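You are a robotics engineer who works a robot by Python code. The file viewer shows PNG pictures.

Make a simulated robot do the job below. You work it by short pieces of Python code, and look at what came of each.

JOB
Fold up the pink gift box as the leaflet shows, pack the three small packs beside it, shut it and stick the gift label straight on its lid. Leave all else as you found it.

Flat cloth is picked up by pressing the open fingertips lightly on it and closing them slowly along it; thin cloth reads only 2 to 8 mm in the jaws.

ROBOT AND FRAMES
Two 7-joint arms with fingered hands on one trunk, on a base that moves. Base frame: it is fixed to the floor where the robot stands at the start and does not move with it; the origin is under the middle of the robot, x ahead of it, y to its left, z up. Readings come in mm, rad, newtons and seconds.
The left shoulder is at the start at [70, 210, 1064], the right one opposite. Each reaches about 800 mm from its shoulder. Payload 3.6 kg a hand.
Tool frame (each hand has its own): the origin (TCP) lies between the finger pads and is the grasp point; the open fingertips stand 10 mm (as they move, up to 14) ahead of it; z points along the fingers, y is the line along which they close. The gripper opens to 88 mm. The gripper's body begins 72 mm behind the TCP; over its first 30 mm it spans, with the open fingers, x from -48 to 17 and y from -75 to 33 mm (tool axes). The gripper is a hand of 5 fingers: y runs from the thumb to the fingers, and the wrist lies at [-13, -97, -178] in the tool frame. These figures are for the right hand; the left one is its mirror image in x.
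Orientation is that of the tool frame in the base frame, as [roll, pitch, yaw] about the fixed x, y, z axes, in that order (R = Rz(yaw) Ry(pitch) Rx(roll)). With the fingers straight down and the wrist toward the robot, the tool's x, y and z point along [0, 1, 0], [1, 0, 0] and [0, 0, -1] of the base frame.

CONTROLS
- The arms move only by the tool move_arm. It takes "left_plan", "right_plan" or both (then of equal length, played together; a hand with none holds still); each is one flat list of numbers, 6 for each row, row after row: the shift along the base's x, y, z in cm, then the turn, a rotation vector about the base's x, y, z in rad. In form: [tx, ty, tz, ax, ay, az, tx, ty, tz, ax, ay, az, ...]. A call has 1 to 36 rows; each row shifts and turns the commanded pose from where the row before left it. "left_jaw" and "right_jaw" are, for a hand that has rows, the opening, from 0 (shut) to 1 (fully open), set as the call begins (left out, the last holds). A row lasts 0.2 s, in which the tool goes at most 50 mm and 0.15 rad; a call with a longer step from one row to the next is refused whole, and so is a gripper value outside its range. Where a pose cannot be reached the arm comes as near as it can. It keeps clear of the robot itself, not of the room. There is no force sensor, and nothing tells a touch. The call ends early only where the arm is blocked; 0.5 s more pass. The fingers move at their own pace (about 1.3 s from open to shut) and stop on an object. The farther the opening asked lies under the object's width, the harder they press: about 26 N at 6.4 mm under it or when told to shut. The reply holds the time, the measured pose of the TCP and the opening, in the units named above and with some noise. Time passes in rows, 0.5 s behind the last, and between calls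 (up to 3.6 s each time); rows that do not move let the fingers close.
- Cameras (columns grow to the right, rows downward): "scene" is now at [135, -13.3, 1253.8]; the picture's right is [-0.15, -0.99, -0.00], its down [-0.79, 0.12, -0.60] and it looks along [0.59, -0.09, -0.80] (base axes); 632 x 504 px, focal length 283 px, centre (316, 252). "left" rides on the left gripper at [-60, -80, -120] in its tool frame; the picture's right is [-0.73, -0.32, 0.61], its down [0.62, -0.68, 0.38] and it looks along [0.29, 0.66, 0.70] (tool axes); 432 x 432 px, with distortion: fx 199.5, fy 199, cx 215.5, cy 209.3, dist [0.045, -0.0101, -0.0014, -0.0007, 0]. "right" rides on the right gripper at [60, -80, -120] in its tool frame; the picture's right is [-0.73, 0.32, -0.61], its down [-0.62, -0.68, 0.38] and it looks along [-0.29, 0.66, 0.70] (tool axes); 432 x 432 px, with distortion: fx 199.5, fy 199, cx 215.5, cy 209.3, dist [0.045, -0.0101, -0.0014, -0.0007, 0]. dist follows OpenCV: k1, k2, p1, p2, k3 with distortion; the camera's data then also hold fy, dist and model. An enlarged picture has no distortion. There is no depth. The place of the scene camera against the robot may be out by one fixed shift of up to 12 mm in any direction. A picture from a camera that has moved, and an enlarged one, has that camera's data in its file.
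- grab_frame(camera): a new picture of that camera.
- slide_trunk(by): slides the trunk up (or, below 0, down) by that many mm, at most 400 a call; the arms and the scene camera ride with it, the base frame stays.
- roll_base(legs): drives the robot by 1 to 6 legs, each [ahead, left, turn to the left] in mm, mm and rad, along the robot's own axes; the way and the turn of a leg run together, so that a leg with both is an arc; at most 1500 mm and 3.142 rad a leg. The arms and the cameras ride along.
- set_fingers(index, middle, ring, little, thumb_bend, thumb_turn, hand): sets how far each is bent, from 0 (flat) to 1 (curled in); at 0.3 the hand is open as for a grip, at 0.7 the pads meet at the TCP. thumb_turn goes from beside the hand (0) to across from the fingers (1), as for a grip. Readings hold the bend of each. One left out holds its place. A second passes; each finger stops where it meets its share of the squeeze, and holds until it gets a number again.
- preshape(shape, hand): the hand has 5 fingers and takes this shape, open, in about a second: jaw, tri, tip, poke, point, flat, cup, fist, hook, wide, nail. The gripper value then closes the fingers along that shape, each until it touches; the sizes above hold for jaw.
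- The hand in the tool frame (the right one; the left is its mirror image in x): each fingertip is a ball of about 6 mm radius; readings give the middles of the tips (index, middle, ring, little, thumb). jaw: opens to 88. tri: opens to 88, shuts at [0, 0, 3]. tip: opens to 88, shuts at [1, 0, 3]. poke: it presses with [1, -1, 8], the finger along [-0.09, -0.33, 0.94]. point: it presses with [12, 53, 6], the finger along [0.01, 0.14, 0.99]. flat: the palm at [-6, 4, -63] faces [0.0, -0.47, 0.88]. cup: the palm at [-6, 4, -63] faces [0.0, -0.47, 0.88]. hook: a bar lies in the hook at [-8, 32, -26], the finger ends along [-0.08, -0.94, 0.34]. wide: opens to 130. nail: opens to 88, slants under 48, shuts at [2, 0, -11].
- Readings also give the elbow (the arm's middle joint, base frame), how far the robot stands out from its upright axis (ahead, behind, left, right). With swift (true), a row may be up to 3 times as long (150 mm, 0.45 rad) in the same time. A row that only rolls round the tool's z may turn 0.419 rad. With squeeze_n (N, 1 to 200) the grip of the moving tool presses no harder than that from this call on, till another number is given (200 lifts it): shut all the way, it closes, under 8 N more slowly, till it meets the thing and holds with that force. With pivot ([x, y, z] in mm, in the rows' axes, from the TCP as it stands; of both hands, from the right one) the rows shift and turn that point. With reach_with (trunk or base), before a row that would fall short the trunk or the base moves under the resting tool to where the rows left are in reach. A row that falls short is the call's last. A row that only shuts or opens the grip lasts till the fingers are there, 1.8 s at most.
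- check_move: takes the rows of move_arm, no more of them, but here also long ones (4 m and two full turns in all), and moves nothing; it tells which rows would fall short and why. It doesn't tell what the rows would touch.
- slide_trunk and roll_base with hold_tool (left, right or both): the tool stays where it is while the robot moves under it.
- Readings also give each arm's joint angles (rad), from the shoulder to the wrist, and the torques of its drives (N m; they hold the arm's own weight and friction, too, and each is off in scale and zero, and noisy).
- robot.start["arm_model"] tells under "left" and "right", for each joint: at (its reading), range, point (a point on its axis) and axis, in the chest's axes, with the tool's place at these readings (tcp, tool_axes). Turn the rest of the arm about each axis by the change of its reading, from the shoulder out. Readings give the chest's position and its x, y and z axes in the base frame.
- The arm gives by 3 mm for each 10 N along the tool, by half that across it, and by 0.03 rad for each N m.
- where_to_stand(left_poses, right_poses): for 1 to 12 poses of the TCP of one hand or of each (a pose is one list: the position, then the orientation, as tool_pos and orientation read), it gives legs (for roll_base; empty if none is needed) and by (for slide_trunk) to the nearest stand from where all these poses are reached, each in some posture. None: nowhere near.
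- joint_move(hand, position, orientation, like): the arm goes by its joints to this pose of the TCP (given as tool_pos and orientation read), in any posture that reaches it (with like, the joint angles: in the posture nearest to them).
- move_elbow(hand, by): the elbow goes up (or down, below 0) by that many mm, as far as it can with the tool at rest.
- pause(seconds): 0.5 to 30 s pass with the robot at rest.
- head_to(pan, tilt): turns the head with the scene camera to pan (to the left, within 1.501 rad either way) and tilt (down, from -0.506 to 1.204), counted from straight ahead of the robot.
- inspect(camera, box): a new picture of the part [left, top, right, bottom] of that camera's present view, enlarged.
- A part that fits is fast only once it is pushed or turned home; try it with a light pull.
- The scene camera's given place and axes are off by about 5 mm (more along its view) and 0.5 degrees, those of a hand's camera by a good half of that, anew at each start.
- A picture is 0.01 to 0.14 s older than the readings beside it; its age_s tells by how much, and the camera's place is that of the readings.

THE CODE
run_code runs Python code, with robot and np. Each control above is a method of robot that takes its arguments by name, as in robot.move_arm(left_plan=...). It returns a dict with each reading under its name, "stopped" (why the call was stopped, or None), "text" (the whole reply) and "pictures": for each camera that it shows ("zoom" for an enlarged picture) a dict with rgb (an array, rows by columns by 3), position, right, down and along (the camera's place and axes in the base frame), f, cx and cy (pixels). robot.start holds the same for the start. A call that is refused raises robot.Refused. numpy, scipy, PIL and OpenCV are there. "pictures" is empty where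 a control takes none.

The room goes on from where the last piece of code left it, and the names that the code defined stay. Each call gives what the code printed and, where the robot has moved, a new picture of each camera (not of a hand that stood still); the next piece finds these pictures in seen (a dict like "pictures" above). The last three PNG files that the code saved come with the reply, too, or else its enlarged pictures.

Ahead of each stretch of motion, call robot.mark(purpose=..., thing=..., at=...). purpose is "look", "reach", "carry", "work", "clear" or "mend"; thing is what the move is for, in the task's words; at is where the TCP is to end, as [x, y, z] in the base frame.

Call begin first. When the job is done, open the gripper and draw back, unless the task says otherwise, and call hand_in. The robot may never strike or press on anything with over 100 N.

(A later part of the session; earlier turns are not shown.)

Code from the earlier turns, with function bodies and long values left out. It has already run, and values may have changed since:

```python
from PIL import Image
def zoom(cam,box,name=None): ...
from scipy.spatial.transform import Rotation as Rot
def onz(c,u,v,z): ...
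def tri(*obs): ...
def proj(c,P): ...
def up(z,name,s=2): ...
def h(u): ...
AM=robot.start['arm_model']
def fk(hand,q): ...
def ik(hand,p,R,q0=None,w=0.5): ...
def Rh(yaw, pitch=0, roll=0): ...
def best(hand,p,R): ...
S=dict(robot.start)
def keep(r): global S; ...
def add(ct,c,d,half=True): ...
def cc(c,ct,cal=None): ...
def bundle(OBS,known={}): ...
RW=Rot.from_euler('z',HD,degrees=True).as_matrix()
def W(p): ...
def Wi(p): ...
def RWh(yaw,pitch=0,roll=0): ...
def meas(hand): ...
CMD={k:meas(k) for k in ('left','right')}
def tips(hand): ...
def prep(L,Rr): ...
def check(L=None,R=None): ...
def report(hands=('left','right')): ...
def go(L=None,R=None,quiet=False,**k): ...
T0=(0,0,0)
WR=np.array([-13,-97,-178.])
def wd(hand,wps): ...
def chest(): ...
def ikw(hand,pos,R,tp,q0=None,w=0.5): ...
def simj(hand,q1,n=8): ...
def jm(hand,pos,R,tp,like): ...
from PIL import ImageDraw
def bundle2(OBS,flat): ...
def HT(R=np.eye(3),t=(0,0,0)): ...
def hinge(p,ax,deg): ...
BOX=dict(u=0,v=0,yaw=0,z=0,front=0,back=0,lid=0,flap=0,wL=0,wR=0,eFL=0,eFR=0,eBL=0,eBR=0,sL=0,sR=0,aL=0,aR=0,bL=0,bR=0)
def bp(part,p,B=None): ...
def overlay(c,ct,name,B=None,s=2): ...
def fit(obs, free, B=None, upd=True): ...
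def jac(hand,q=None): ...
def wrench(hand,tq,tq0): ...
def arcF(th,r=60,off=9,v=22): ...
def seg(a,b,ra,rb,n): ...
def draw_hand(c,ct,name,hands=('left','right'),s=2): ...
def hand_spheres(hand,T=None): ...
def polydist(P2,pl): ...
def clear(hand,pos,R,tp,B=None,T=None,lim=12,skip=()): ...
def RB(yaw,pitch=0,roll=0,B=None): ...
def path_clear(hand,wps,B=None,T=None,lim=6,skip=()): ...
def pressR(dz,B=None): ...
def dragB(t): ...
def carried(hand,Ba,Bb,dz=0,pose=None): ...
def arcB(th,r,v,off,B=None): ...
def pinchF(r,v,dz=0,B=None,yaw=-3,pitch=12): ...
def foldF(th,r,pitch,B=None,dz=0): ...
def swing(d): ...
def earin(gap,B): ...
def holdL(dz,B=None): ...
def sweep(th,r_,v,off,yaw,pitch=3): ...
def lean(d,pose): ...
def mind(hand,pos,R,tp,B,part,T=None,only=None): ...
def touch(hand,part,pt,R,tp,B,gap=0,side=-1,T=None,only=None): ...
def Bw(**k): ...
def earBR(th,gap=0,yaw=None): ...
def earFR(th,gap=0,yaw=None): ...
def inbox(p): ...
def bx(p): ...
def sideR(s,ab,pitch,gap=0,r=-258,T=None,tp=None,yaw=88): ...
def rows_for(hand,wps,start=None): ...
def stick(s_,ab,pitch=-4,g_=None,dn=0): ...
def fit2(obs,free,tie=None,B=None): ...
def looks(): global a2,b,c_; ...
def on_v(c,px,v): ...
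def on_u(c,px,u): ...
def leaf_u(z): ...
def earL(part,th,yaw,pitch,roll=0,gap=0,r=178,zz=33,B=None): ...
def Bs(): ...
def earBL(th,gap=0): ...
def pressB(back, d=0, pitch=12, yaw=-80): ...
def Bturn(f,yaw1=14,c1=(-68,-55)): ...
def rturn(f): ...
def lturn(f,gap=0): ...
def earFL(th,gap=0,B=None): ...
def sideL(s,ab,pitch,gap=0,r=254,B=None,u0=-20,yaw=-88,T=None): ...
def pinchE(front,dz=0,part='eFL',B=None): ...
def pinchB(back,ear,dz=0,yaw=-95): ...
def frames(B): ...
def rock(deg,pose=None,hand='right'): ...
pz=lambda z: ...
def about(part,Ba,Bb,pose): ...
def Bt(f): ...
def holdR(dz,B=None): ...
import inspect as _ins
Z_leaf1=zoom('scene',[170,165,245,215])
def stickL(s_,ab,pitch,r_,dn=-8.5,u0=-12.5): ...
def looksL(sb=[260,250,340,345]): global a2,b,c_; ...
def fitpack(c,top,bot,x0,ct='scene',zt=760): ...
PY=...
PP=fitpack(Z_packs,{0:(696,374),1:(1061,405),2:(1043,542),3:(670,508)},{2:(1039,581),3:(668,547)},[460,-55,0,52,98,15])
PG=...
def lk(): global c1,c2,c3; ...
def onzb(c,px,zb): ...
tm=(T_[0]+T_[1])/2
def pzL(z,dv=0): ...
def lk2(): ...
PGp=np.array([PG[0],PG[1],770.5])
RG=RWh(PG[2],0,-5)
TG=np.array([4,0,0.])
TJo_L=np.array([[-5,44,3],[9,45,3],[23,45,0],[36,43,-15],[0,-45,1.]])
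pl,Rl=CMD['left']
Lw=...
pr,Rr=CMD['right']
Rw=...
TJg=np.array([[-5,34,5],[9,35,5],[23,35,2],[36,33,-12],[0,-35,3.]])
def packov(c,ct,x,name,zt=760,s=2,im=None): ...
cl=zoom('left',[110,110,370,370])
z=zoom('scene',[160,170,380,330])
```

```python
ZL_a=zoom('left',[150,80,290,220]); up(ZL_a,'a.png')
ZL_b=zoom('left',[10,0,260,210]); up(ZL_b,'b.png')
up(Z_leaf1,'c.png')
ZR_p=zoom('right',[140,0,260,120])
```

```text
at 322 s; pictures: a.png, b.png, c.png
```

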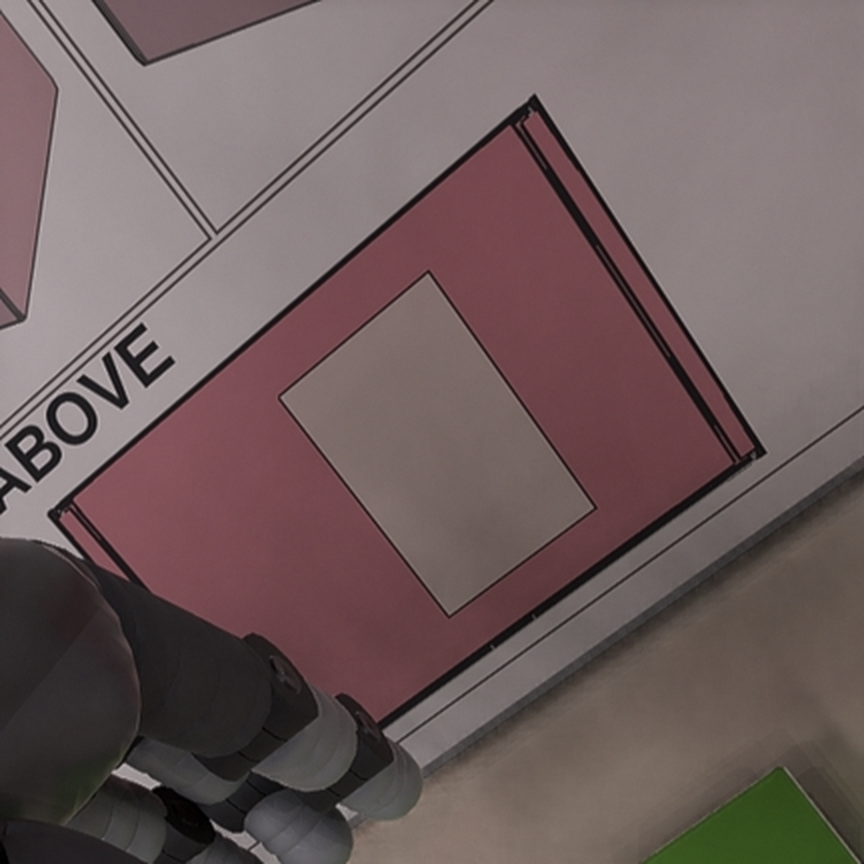

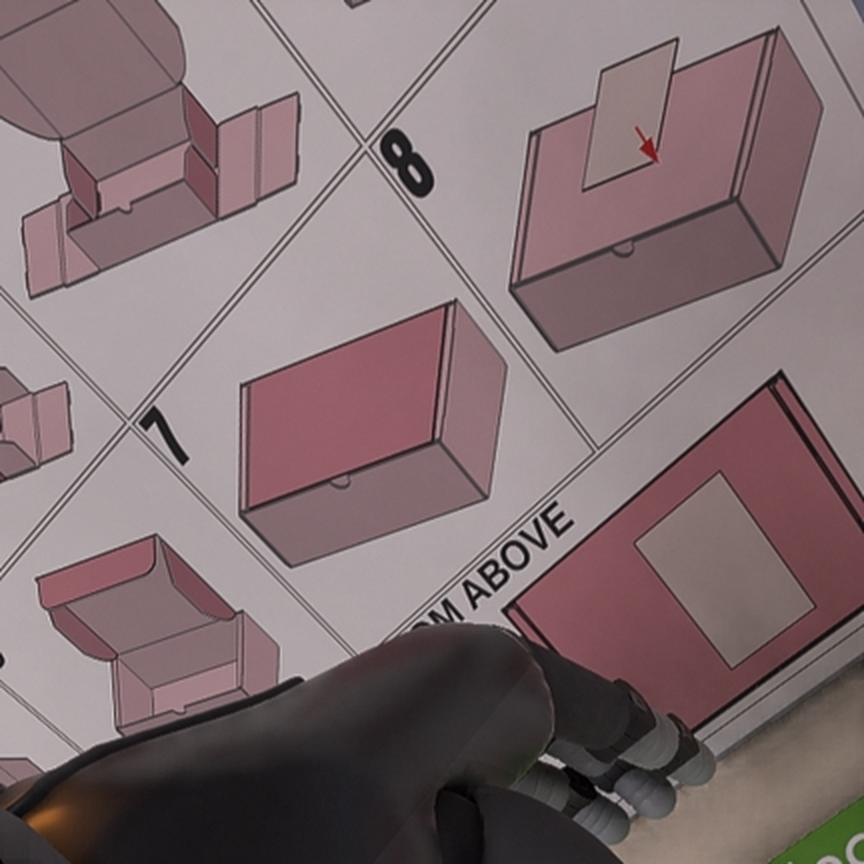

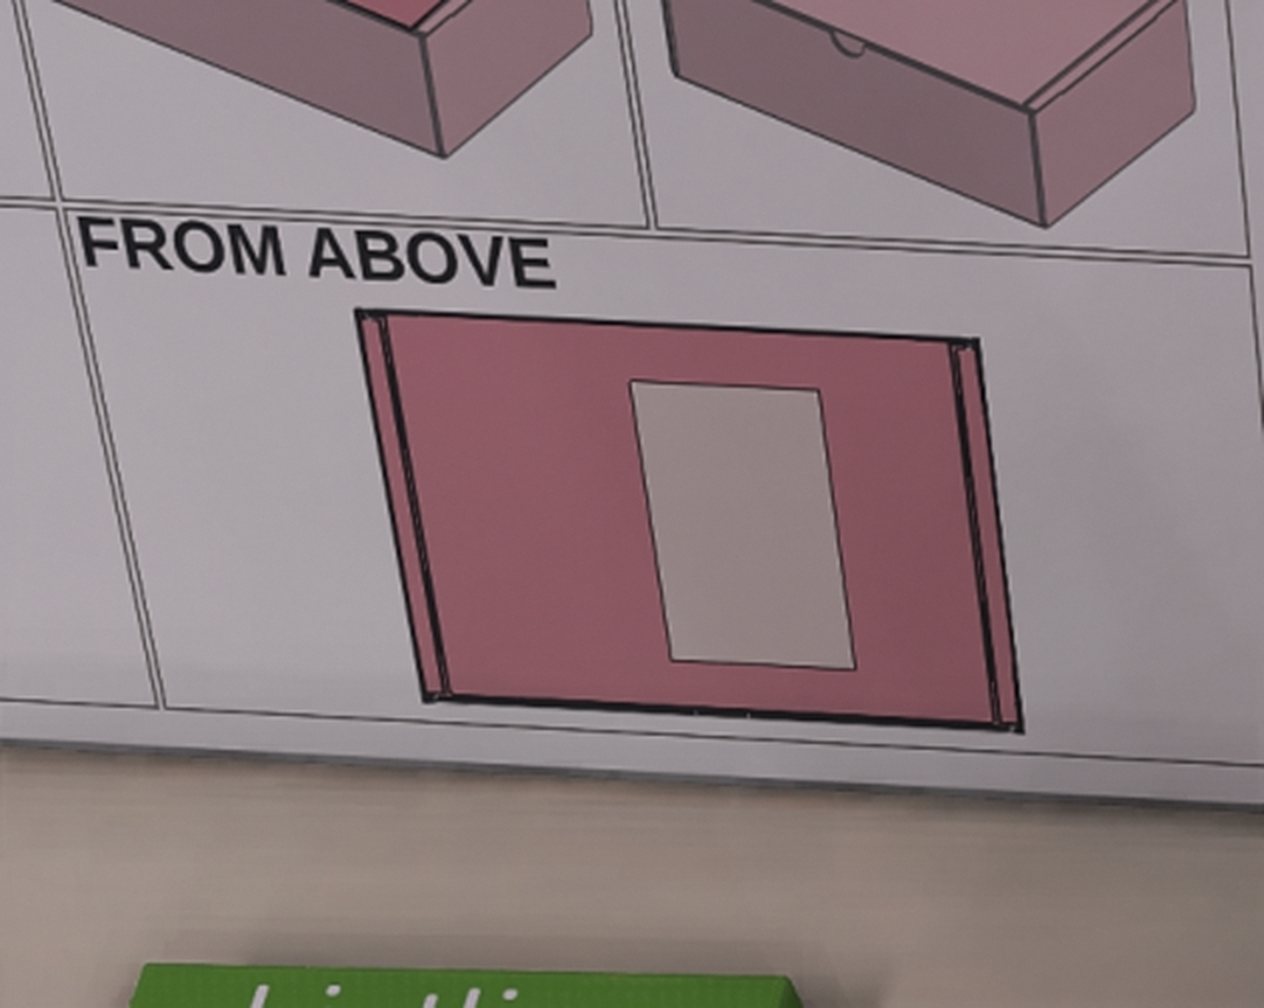

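```python
import cv2
Hm=cv2.getPerspectiveTransform(np.float32([(357,310),(979,339),(1023,733),(424,702)]),np.float32([(83.5,127),(83.5,-127),(-83.5,-127),(-83.5,127)]))
LABT=cv2.perspectiveTransform(np.float32([[(629,380),(819,391),(856,670),(671,660),(385,318),(952,345),(995,722),(448,694)]]),Hm)[0]; print(LABT.round(1),LABT[:4].mean(0))
PGp=np.array([PG[0]+1.5,PG[1]+1,772.0])
robot.mark(purpose='reach',thing='green pack',at=(W(PGp)-RG@TG).tolist())
go([(PGp+[0,0,10],RG,TG,1),(PGp,RG,TG,1)],None)
r=go([(PGp,RG,TG,1)],None,left_jaw=0.3,squeeze_n=14)
print(S['left_fingertips'])
up(zoom('left',[130,130,350,350]),'a.png')
```

```text
[[  59.8   18.9]
 [  58.9  -59. ]
 [ -59.5  -59.5]
 [ -59.3   18.4]
 [  80.7  115.9]
 [  80.5 -115.7]
 [ -79.3 -115.7]
 [ -79.4  116.1]] [ -0.  -20.3]
left tcp [137.5 339.4 771.3] err [ 0.2  2.9 -1. ] rot [ 0.  -0.1  0.4] w 77.5 elbow [-196.8  431.2 1110.9]
   tips [[182.9, 333.2, 767.6], [182.7, 346.9, 767.7], [182.8, 361.3, 769.6], [183.7, 375.3, 782.0], [92.7, 339.6, 768.9]]
   q [1.127, 0.873, -1.751, 1.192, 1.073, -0.372, 0.716] tq [11.58, 4.37, 3.06, -0.3, 0.04, 0.25, -0.04] bend [0.34, 0.35, 0.35, 0.35, 0.36, 0.98]
left tcp [137.7 339.6 771.3] err [ 0.5  3.  -1. ] rot [ 0.  -0.1  0.5] w 50.9 elbow [-197.9  427.2 1111.9]
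   tips [[171.1, 333.5, 768.5], [170.4, 348.4, 767.7], [171.7, 362.3, 769.7], [169.1, 376.5, 777.9], [106.1, 339.2, 768.9]]
   q [1.127, 0.873, -1.751, 1.19, 1.07, -0.374, 0.719] tq [12.46, 4.68, 3.25, 0.31, 0.07, 0.32, 0.05] bend [0.45, 0.45, 0.46, 0.49, 0.49, 0.99]
[[-5.3, 33.5, 3.4], [9.6, 32.5, 2.9], [23.3, 33.6, -0.3], [36.7, 30.8, -9.7], [-0.7, -31.6, 2.4]]
at 324 s; pictures: scene, left, a.png
```

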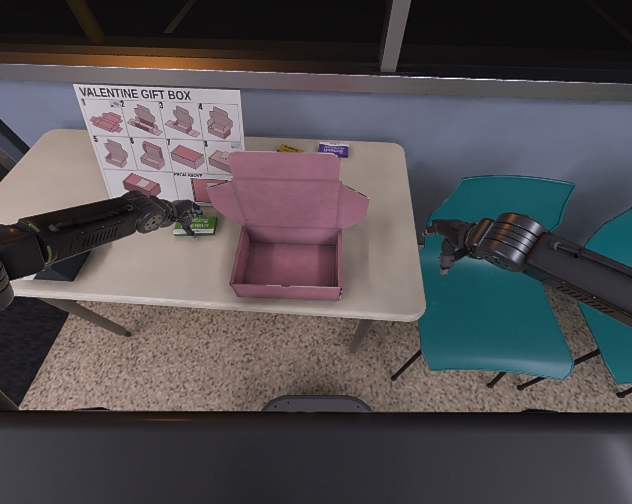

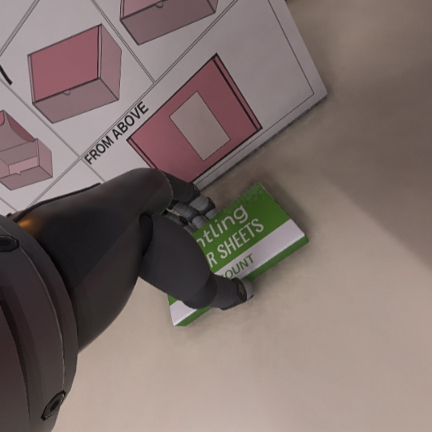

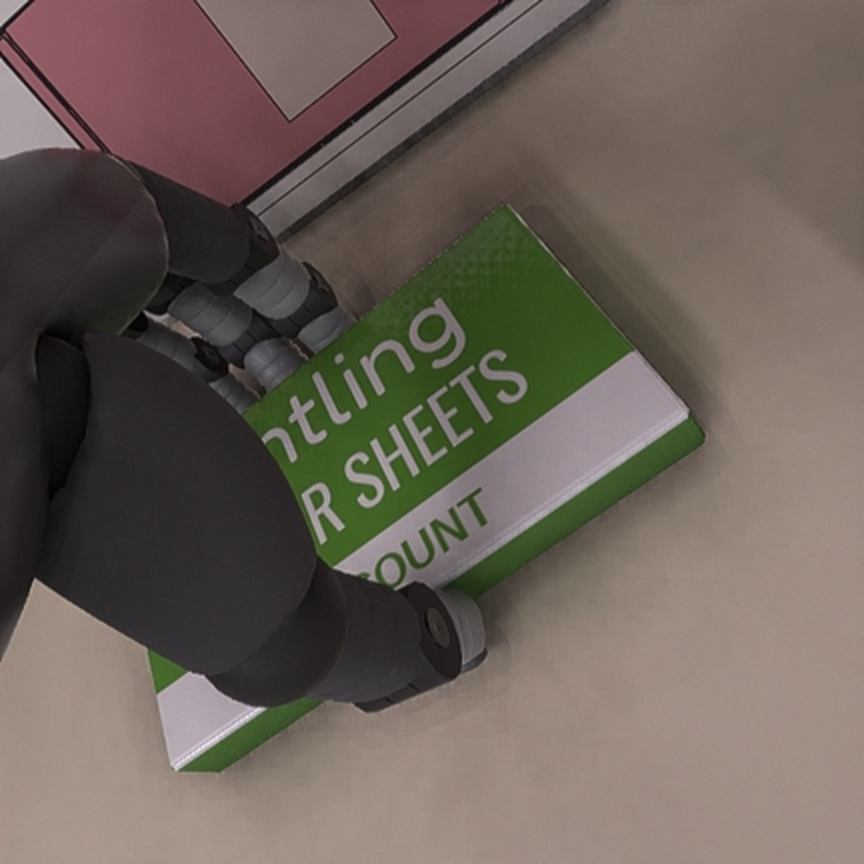

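```python
TG=np.array([2.5,0,0.]); RGb=RB(-90,0,-5)
Lw=[(PGp+[-3,1,28],RG,TG,1),(np.array([100,343,842.]),RWh(-8,0,-5),TG,2),(np.array([28,305,866.]),RWh(-38,0,-5),TG,3),(np.array([-2,205,868.]),RWh(-76,0,-5),TG,4),(bx((-2,68,92)),RGb,TG,2),(bx((0,62,45)),RGb,TG,1),(bx((0,62,22)),RGb,TG,1),(bx((0,62,12.5)),RGb,TG,1)]
path_clear('left',Lw,lim=12,skip=('table',)); print(wd('left',Lw))
robot.mark(purpose='carry',thing='green pack',at=(W(Lw[-1][0])-RGb@TG).tolist())
r=go(Lw,None)
print([inbox(t).round(1) for t in tips('left')])
z=zoom('scene',[190,190,370,330]); overlay(z,'scene','a.png')
```

```text
left 17 {'base:f1': 2.7, 'base:f2': 4.7, 'base:f0': 3.5, 'base:thumb': 3.7}
[514. 493. 474. 462. 452. 442. 432. 432. 431. 432. 433. 435. 447. 463. 484. 495. 500.]
left tcp [  4.2 131.6 774.8] err [-0.4  2.5 -0.9] rot [-0.1  0.2  0.3] w 52.3 elbow [-168.7  387.2 1091.8]
   tips [[-3.0, 99.2, 770.9], [11.7, 98.2, 771.9], [26.2, 97.2, 773.1], [39.4, 99.8, 781.2], [4.9, 164.4, 771.8]]
   q [1.098, 0.691, -1.686, 1.372, 2.0, -0.831, -1.237] tq [11.78, 3.4, 3.09, 1.47, 0.34, 0.12, 0.1] bend [0.45, 0.45, 0.46, 0.5, 0.48, 1.0]
[array([-8.8, 31.9,  7.9]), array([ 5.9, 31.4,  8.9]), array([20.4, 31. , 10.1]), array([33.4, 34.2, 18.2]), array([-3.7, 97.3,  8.8])]
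at 328 s; pictures: scene, left, a.png
```

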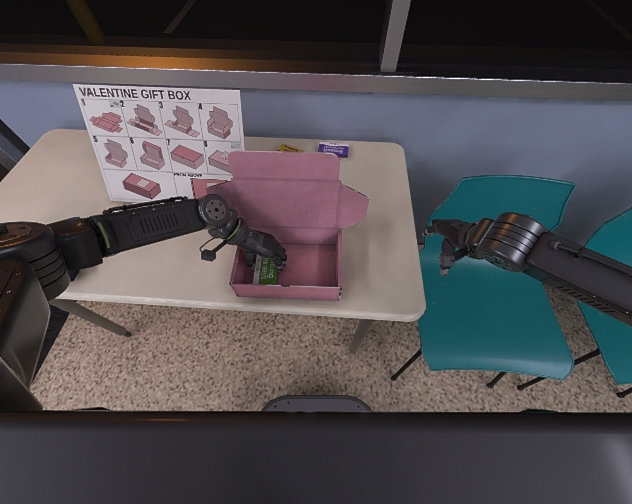

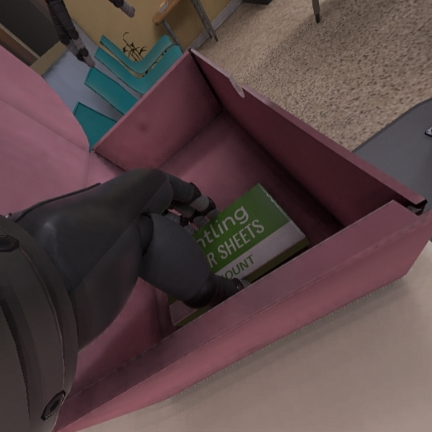

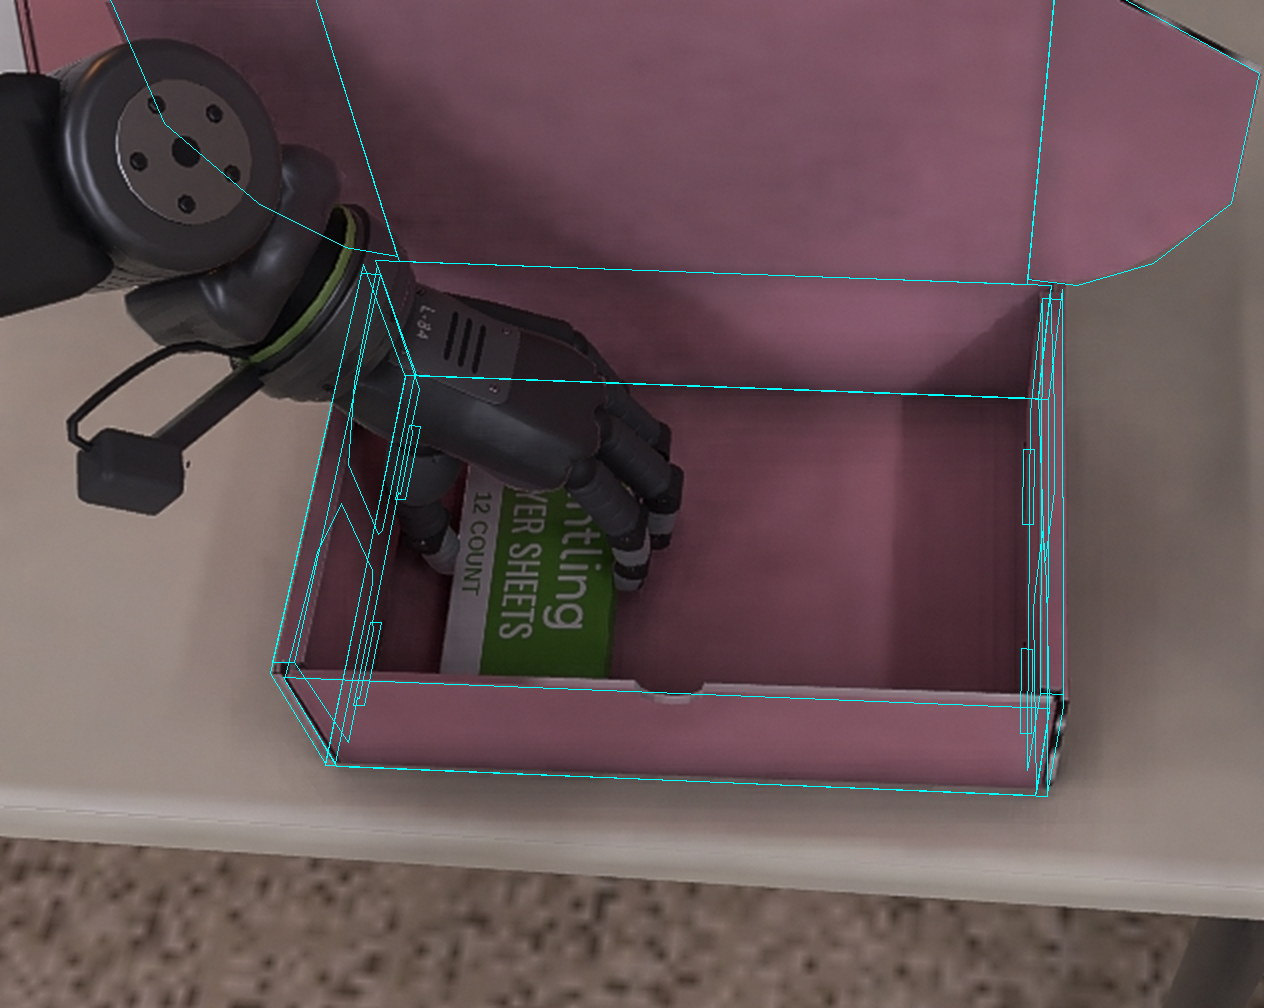

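```python
def pose6(pos,R,tp=T0): return (W(pos)-R@np.array(tp,float)).tolist()+Rot.from_matrix(R).as_euler('xyz').tolist()
TPk=np.array([-3,0,0.])
pP=(np.array([PP[0],PP[1],771.5]),RWh(PP[2],1,4),TPk); pY=(np.array([PY[0],PY[1],771.5]),RWh(PY[2]+90,0,-12),T0)
rr=robot.where_to_stand(right_poses=[pose6(*pP),pose6(*pY)]); print(rr['text'])
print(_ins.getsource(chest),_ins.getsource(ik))
def ikh(hand,wp,rob,q0=None,w=0.5):
    c=W([rob[0],rob[1],rob[2]]); A=RW@Rot.from_euler('z',rob[3] if len(rob)>3 else 0,degrees=True).as_matrix(); pos,R,tp=wp[:3]
    p=W(pos)-R@np.array(tp,float)
    q,e,mg=ik(hand,A.T@(p-c),A.T@R,np.array(S[hand+'_joint angles']) if q0 is None else q0,w)
    sg=1 if hand=='left' else -1; sh=c+A@np.array([67.6,210*sg,0]); wr=p+R@(WR*[-sg,1,1])
    return q.round(2),np.round(e,2),np.round(mg,2),'elbow',Wi(c+A@fk(hand,q)[2][3]).round(),'wrist',Wi(wr).round(),'d',round(np.linalg.norm(wr-sh))
print(Wi(S['chest position']))
for rob in [(-260,170,1100),(-250,170,1130),(-240,170,1150)]:
    print(rob); print(' P',ikh('right',pP,rob)); print(' Y',ikh('right',pY,rob))
    print(' place',ikh('right',(np.array([10,238,775.]),RWh(87,0,4),T0),rob)); print(' over',ikh('right',(np.array([-10,150,862.]),RWh(75,0,4),T0),rob))
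cs=cc(robot.grab_frame(camera='scene')['pictures']['scene'],'scene')
print([Wi(onz(cs,*p,760)).round() for p in ((93,245),(75,282),(28,279))])
up(zoom('left',[300,20,432,230]),'a.png')
```

```text
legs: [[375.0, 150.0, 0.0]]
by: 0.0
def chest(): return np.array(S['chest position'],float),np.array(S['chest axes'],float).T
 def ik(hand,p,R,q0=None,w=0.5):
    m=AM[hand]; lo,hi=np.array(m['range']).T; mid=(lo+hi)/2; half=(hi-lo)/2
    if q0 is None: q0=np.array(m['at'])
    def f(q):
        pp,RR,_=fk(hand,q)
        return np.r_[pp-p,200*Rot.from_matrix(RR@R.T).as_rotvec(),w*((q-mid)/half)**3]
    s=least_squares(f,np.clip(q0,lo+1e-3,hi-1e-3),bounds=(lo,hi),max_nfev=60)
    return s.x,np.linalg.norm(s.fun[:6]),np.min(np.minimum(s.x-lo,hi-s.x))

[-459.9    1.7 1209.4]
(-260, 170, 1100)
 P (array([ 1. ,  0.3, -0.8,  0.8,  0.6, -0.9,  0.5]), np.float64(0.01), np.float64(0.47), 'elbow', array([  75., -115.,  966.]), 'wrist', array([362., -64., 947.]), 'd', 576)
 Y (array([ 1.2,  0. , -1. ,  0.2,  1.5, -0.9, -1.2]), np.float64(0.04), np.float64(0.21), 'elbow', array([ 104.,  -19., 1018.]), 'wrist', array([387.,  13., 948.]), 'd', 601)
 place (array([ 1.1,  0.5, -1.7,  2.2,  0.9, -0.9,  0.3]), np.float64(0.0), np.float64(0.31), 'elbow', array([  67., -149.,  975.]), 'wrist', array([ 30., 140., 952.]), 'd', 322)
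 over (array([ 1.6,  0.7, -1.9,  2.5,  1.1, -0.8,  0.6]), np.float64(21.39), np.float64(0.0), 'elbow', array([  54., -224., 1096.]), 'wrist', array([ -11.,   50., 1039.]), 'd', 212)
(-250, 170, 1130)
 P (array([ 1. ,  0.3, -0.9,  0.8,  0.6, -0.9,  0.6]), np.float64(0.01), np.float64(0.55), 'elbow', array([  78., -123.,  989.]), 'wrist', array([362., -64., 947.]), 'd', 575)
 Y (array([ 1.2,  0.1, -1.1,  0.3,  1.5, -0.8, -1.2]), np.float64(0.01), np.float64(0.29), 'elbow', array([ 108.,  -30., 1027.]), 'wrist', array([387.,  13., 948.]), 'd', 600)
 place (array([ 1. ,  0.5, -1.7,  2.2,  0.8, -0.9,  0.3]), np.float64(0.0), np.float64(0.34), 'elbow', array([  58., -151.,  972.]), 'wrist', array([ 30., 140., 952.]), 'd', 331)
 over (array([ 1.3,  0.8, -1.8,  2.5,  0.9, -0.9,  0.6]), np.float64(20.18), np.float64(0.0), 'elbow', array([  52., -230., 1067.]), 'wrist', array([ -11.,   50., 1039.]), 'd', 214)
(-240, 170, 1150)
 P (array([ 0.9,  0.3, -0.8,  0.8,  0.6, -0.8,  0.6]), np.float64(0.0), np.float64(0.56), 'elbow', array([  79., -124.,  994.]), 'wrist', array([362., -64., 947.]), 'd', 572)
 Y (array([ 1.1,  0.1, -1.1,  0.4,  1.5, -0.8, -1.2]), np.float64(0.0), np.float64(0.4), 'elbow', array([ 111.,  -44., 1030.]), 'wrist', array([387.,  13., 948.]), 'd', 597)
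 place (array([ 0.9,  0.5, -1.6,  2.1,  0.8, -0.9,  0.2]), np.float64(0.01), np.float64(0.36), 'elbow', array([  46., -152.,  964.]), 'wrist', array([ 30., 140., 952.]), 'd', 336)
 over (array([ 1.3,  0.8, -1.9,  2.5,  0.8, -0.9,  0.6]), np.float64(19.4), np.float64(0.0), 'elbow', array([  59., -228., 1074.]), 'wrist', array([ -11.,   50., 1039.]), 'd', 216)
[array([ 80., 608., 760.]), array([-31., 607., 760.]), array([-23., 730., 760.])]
at 328 s; pictures: scene, a.png
```

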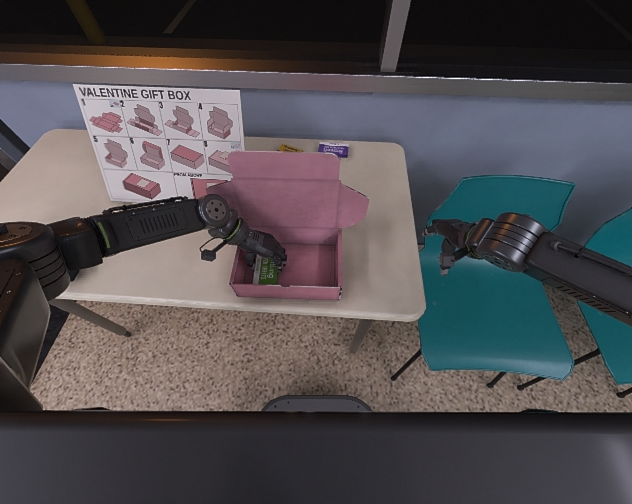

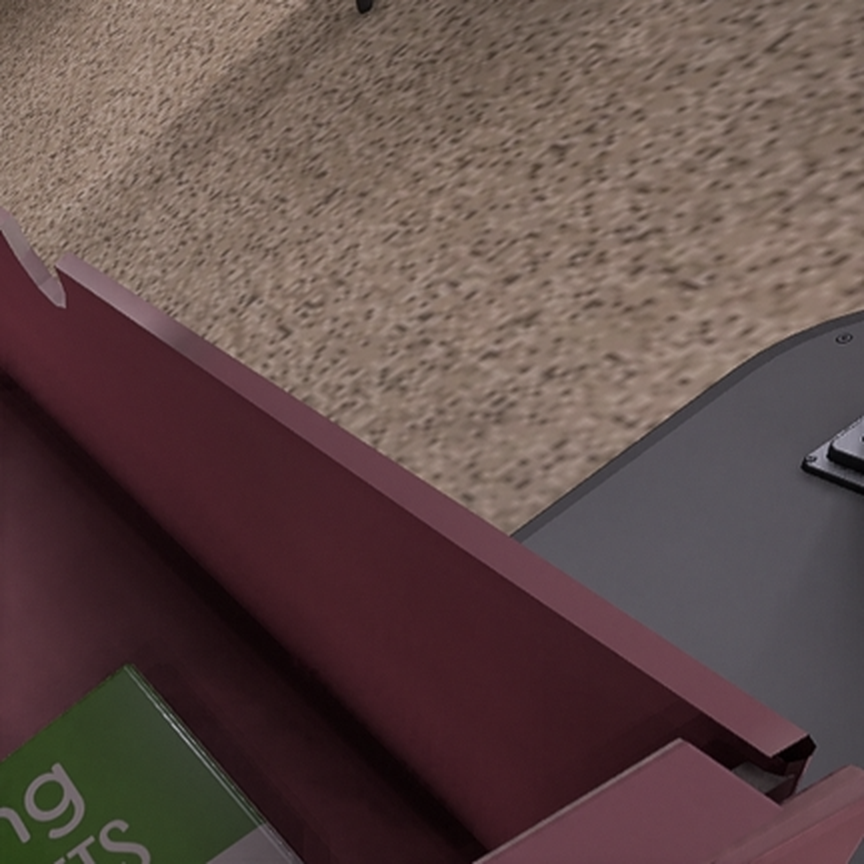

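```python
zc=zoom('left',[300,20,432,230]); c2_=cc(zc,'left')
for zb in (180,220,260,300):
    print(zb,'plate corner',Wi(onz(c2_,h(803),h(465),zb)).round(),'base edge',[Wi(onz(c2_,h(x),h(y),zb)).round() for x,y in ((520,537),(760,355),(860,312))])
rob=(-205,200,1209)
pY=(np.array([PY[0],PY[1],771.5]),RWh(PY[2]+90,0,-14),T0)
print(' P',ikh('right',pP,rob)); print(' Y',ikh('right',pY,rob))
for p_,y_ in (([200,20,850],45),([100,50,855],70),([50,110,858],82),([48,180,858],87),([55,240,850],87),([55,240,775],87)):
    print(p_,ikh('right',(np.array(p_,float),RWh(y_,0,4),T0),rob))
```

```text
180 plate corner [-564. -154.  180.] base edge [array([-411., -253.,  180.]), array([-636., -257.,  180.]), array([-695., -234.,  180.])]
220 plate corner [-535. -134.  220.] base edge [array([-390., -228.,  220.]), array([-603., -232.,  220.]), array([-659., -210.,  220.])]
260 plate corner [-506. -114.  260.] base edge [array([-370., -202.,  260.]), array([-570., -206.,  260.]), array([-623., -185.,  260.])]
300 plate corner [-477.  -94.  300.] base edge [array([-349., -177.,  300.]), array([-537., -180.,  300.]), array([-587., -161.,  300.])]
 P (array([ 0.9,  0.5, -1.1,  0.9,  0.7, -0.7,  0.7]), np.float64(0.0), np.float64(0.72), 'elbow', array([  92., -126., 1039.]), 'wrist', array([362., -64., 947.]), 'd', 567)
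 Y (array([ 1. ,  0.3, -1.3,  0.7,  1.6, -0.7, -1.1]), np.float64(0.01), np.float64(0.67), 'elbow', array([ 122.,  -69., 1054.]), 'wrist', array([381.,  16., 947.]), 'd', 581)
[200, 20, 850] (array([ 0.7,  1.2, -1.2,  2.1,  1. , -0.7,  0.2]), np.float64(0.0), np.float64(0.4), 'elbow', array([ -38., -280., 1099.]), 'wrist', array([ 149.,  -67., 1027.]), 'd', 344)
[100, 50, 855] (array([ 0.6,  1.2, -1.2,  2.3,  1.1, -0.7, -0.2]), np.float64(0.0), np.float64(0.19), 'elbow', array([ -59., -290., 1107.]), 'wrist', array([  91.,  -50., 1032.]), 'd', 292)
[50, 110, 858] (array([ 0.7,  1.1, -1.4,  2.4,  1. , -0.8, -0.1]), np.float64(0.0), np.float64(0.09), 'elbow', array([ -23., -266., 1081.]), 'wrist', array([  62.,   10., 1035.]), 'd', 265)
[48, 180, 858] (array([ 0.9,  0.8, -1.6,  2.4,  0.9, -0.9,  0.1]), np.float64(0.0), np.float64(0.16), 'elbow', array([  46., -209., 1062.]), 'wrist', array([  68.,   82., 1035.]), 'd', 285)
[55, 240, 850] (array([ 0.9,  0.6, -1.7,  2.2,  0.8, -0.9,  0.2]), np.float64(0.01), np.float64(0.29), 'elbow', array([  84., -150., 1048.]), 'wrist', array([  75.,  142., 1027.]), 'd', 319)
[55, 240, 775] (array([ 0.7,  0.6, -1.6,  2. ,  0.8, -0.9, -0. ]), np.float64(0.0), np.float64(0.49), 'elbow', array([  37., -145.,  995.]), 'wrist', array([ 75., 142., 952.]), 'd', 367)
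at 328 s; pictures: 557_zoom.png
```

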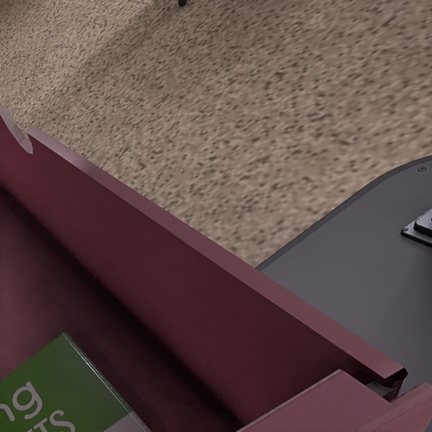

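```python
B0=dict(BOX); tgt=dict(u=55,v=300,yaw=-3)
p0=bx((0,62,12.5)); pz_=bx((0,62,5.5))
robot.mark(purpose='carry',thing='pink gift box (slide it aside, clear of the far packs)',at=(W(bp('base',(0,62,5.5),Bw(**tgt)))-RGb@TG).tolist())
ts=[0.06,0.2,0.38,0.56,0.74,0.89,0.97,1.0]
Lw=[(p0,RGb,TG,2),(pz_,RGb,TG,2)]
for t in ts:
    B_=Bw(**{k:B0[k]+(tgt[k]-B0[k])*t for k in tgt}); Lw.append((bp('base',(0,62,5.5),B_),RB(-90,0,-5,B_),TG,1))
print(wd('left',Lw))
r=go(Lw,None,left_jaw=0.48)
BOX.update(tgt)
print([inbox(t).round(1) for t in tips('left')])
z=zoom('scene',[100,110,320,310]); overlay(z,'scene','a.png')
```

```text
[501. 501. 503. 505. 508. 517. 531. 549. 569. 587. 598. 602.]
left tcp [ 57.1 362.9 772.6] err [1.3 0.8 3.9] rot [-0.  -0.3  0.2] w 59.9 elbow [-145.7  347.8 1085.5]
   tips [[50.3, 328.7, 769.3], [64.5, 321.5, 770.0], [78.3, 328.0, 770.2], [91.7, 328.3, 778.3], [57.9, 396.8, 769.0]]
   q [1.161, 0.534, -2.187, 0.276, 2.876, -1.414, -2.154] tq [7.01, 4.7, -2.12, -2.68, -0.88, 1.04, -0.15] bend [0.44, 0.39, 0.45, 0.46, 0.44, 0.99]
[array([-6.2, 28.4,  6.3]), array([ 8.3, 21.9,  7. ]), array([21.8, 29.2,  7.2]), array([35.2, 30.1, 15.3]), array([-2.2, 96.8,  6. ])]
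at 332 s; pictures: scene, left, a.png
```

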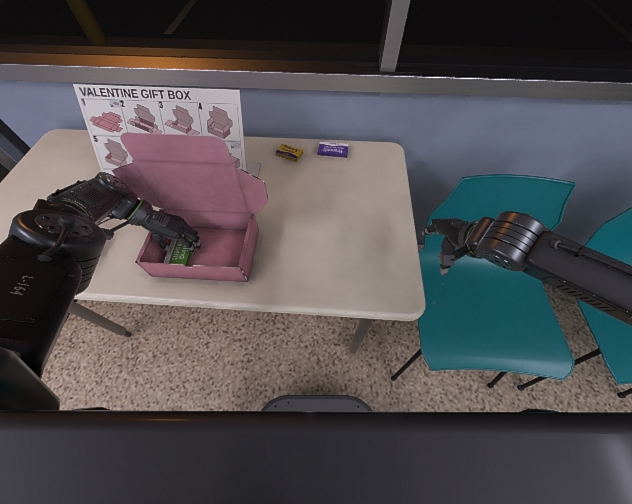

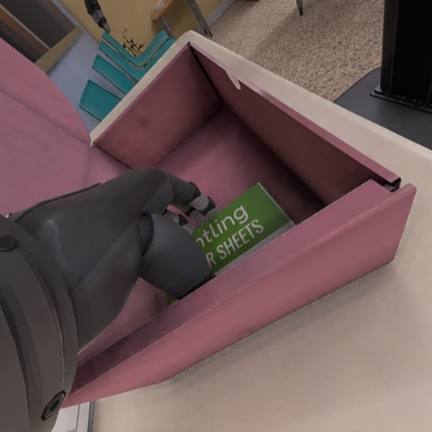

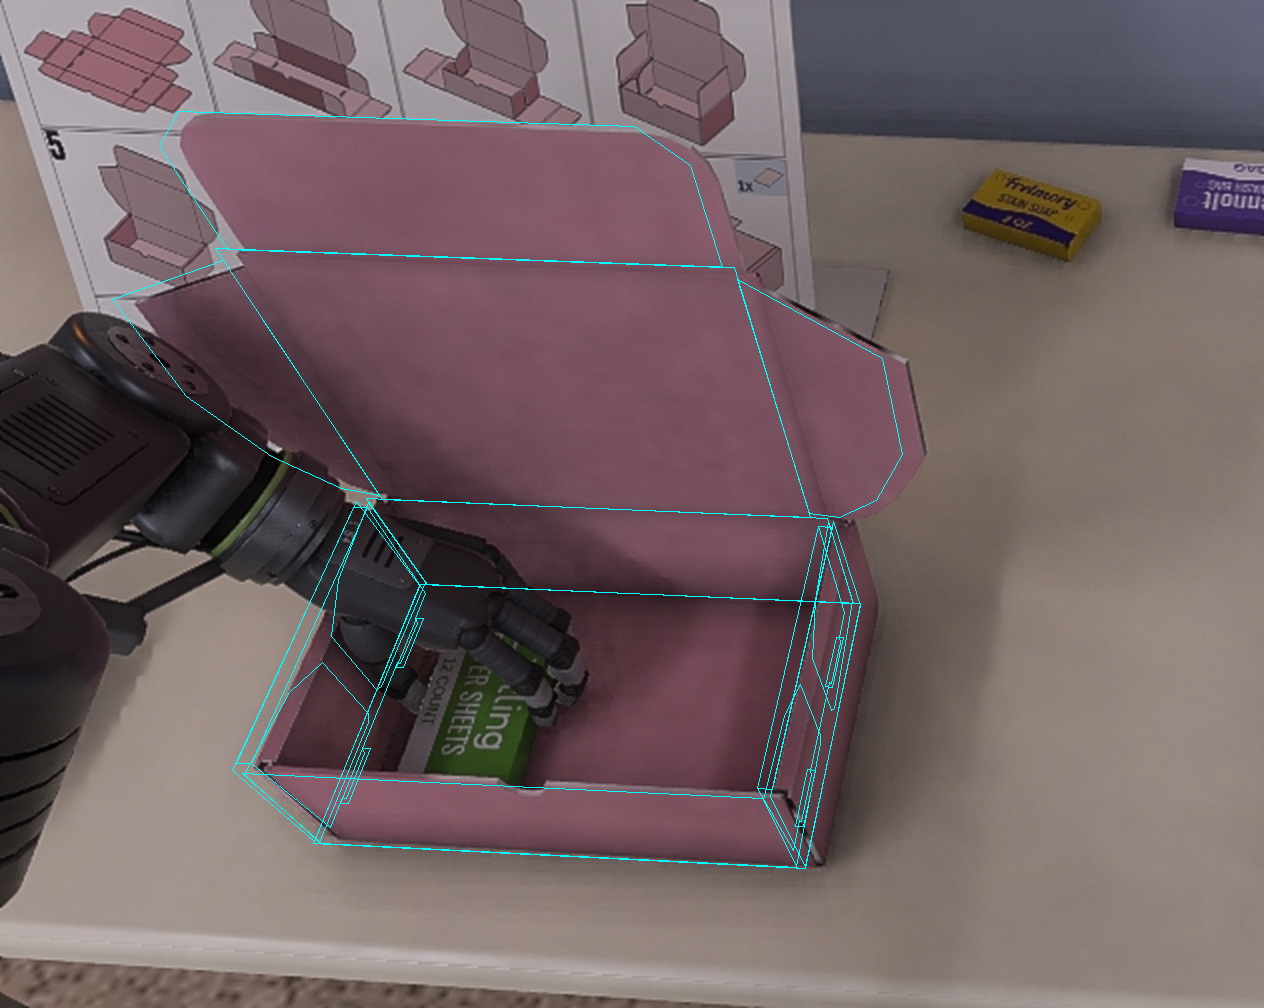

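```python
obs=[(z,'scene','front',(-152,120.5),(267,768)),(z,'scene','front',(-152,-120.5),(787,795)),(z,'scene','base',(-81,124.5,-2),(338,839)),(z,'scene','base',(-81,-124.5,-2),(823,863)),
(z,'scene','back',(153,-120.5),(851,521)),(z,'scene','back',(153,120.5),(385,498)),(z,'scene','wL',(279,176),(136,301)),(z,'scene','wR',(279,-176),(906,360))]
BOX.update(fit2(obs,['u','v','yaw','lid','wR']))
pl,Rl=CMD['left']; p_=Wi(pl)
Lw=[(p_+[0,-1.5,12],Rl,T0,1),(p_+[-2,-3,50],Rl,T0,1),(p_+[-14,-3,96],RWh(-89,0,-3),T0,1),(np.array([-40,372,895.]),RWh(-78),T0,2),(np.array([-190,390,915.]),RWh(-58),T0,4)]
path_clear('left',Lw,lim=8,skip=('table','base')); check(Lw,None); print(wd('left',Lw)); print(AM['left']['range'])
```

```text
{'u': 56.8, 'v': 289.4, 'yaw': -3.2, 'lid': -0.1, 'wR': 16.3} res mm [-0.3  0.5 -0.8  0.3 -0.8  1.2  2.   2.1 -1.6 -2.8  1.6 -1.7 -0.5 -0.5  0.3  0.2]
   left 1 {'aL:thumb': 6.3, 'bL:thumb': 3.4}
   left 2 {'bL:thumb': 5.0}
9 rows: every row is in reach
left fingertips at the last pose, as now bent (base frame): [[345.0, -122.0, 911.0], [360.0, -117.0, 912.0], [365.0, -102.0, 914.0], [373.0, -93.0, 924.0], [301.0, -70.0, 910.0]]
[597. 580. 545. 498. 453. 420. 389. 360. 335.]
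[[-1.15192, 2.96706], [-0.40143, 2.56563], [-2.56563, 2.56563], [0.03491, 2.51327], [-2.86234, 2.86234], [-1.41372, 1.41372], [-3.00197, 3.00197]]
at 332 s; pictures: scene
```

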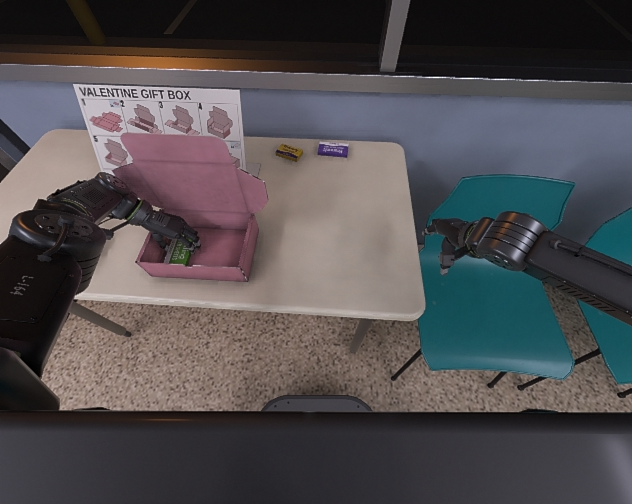

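```python
Lw[0]=(p_+[0,-3,10],Rl,T0,2); Lw[1]=(p_+[-2,-4,50],Rl,T0,1)
robot.mark(purpose='clear',thing='green pack',at=W(Lw[-1][0]).tolist())
r=go(Lw,None,left_jaw=0.52)
def roll_to(u,v,hd=None,**k):
    x,y,th=S['robot x, y, heading']; d=W([u,v,0])[:2]-[x,y]; c,s=np.cos(th),np.sin(th)
    turn=0 if hd is None else np.radians(11.6+hd)-th
    r=keep(robot.roll_base(legs=[[float(c*d[0]+s*d[1]),float(-s*d[0]+c*d[1]),float(turn)]],**k))
    if r.get('stopped'): print(r['text'])
    for hand in ('left','right'): CMD[hand]=meas(hand)
    x,y,th=S['robot x, y, heading']; print('robot',Wi([x,y,0]).round(1),round(np.degrees(th)-11.6,2),'chest',Wi(S['chest position']).round()); return r
robot.mark(purpose='reach',thing='purple pack',at=pose6(*pP)[:3])
r=roll_to(-212,195)
report(('left','right'))
cs=robot.grab_frame(camera='scene')['pictures']['scene']; overlay(cs,'scene','a.png'); im=Image.open('a.png'); packov(cs,'scene',PP,'a.png',im=im); packov(cs,'scene',PY,'a.png',im=im)
```

```text
left tcp [-191.   392.1  913.8] err [-1.   2.1 -1.2] rot [-0.1  0.1  0.5] w 69.2 elbow [-505.1  499.3 1198. ]
   tips [[-174.2, 356.3, 910.9], [-161.2, 364.2, 911.5], [-149.3, 370.6, 913.8], [-138.6, 378.3, 925.1], [-213.4, 426.7, 910.6]]
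   q [1.557, 2.025, -1.99, 2.159, 1.958, -0.848, -1.168] tq [0.33, 1.69, 3.36, 1.15, 0.45, 0.13, -0.07] bend [0.39, 0.39, 0.39, 0.4, 0.38, 0.99]
robot [-214.   197.5    0. ] -0.03 chest [-213.  197. 1211.]
left tcp [ 56.6 586.4 911.9] err [0. 0. 0.] rot [0. 0. 0.] w 69.2 elbow [-257.6  693.8 1200.8]
   tips [[73.5, 550.6, 909.0], [86.4, 558.5, 909.6], [98.3, 564.8, 911.8], [109.0, 572.6, 923.2], [34.2, 621.0, 908.7]]
   q [1.557, 2.025, -1.99, 2.159, 1.958, -0.848, -1.168] tq [0.66, 1.61, 3.35, 1.22, 0.42, 0.1, 0.0] bend [0.39, 0.39, 0.39, 0.4, 0.38, 0.99]
right tcp [238.1 -60.1 875.2] err [0. 0. 0.] rot [0. 0. 0.] w 88.7 elbow [ -68.4 -290.1 1099.6]
   tips [[287.2, -47.7, 873.3], [289.3, -62.4, 870.9], [290.3, -75.6, 874.6], [290.7, -89.7, 890.6], [187.2, -66.9, 874.4]]
   q [0.473, 1.192, -0.881, 2.154, 0.599, -0.993, 0.892] tq [6.62, 7.49, 5.8, 2.47, -0.36, 0.32, -0.11] bend [0.3, 0.3, 0.3, 0.3, 0.33, 0.97]
at 338 s; pictures: scene, right, left, a.png
```

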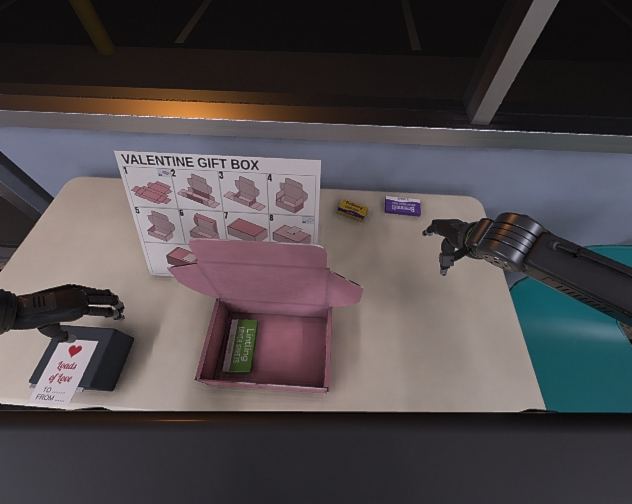

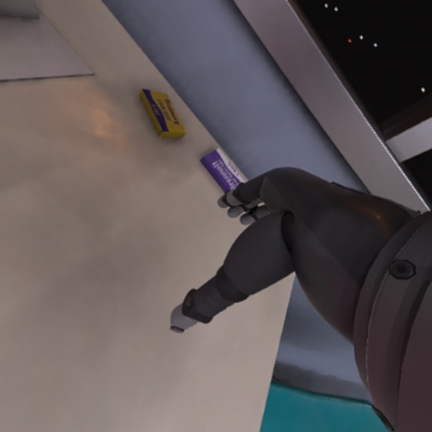

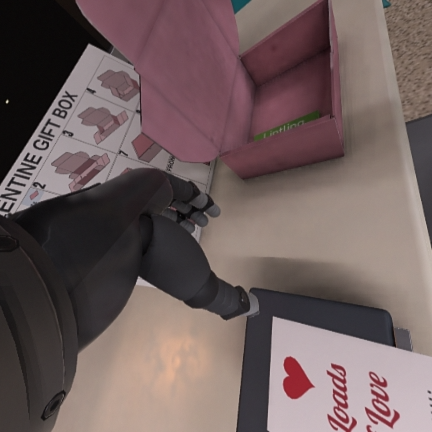

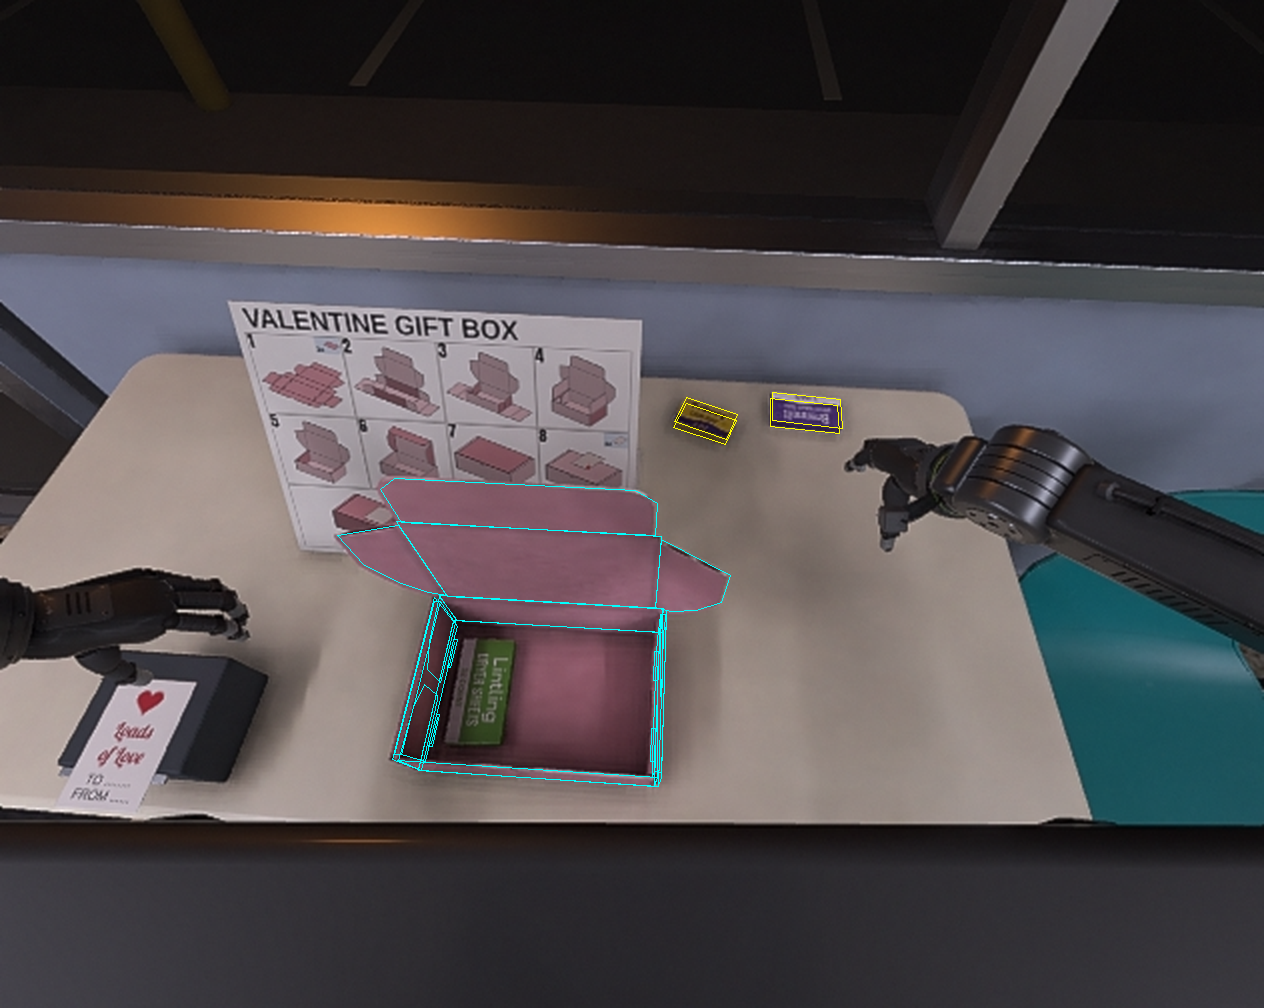

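```python
Z_packs=zoom('scene',[330,180,430,240]); up(Z_packs,'a.png')
Z_lab2=zoom('scene',[15,310,145,412]); up(Z_lab2,'b.png')
ZL_lab=zoom('left',[220,240,432,432]); up(ZL_lab,'c.png')
Z_box=zoom('scene',[185,285,345,405])
```

```text
at 338 s; pictures: a.png, b.png, c.png
```

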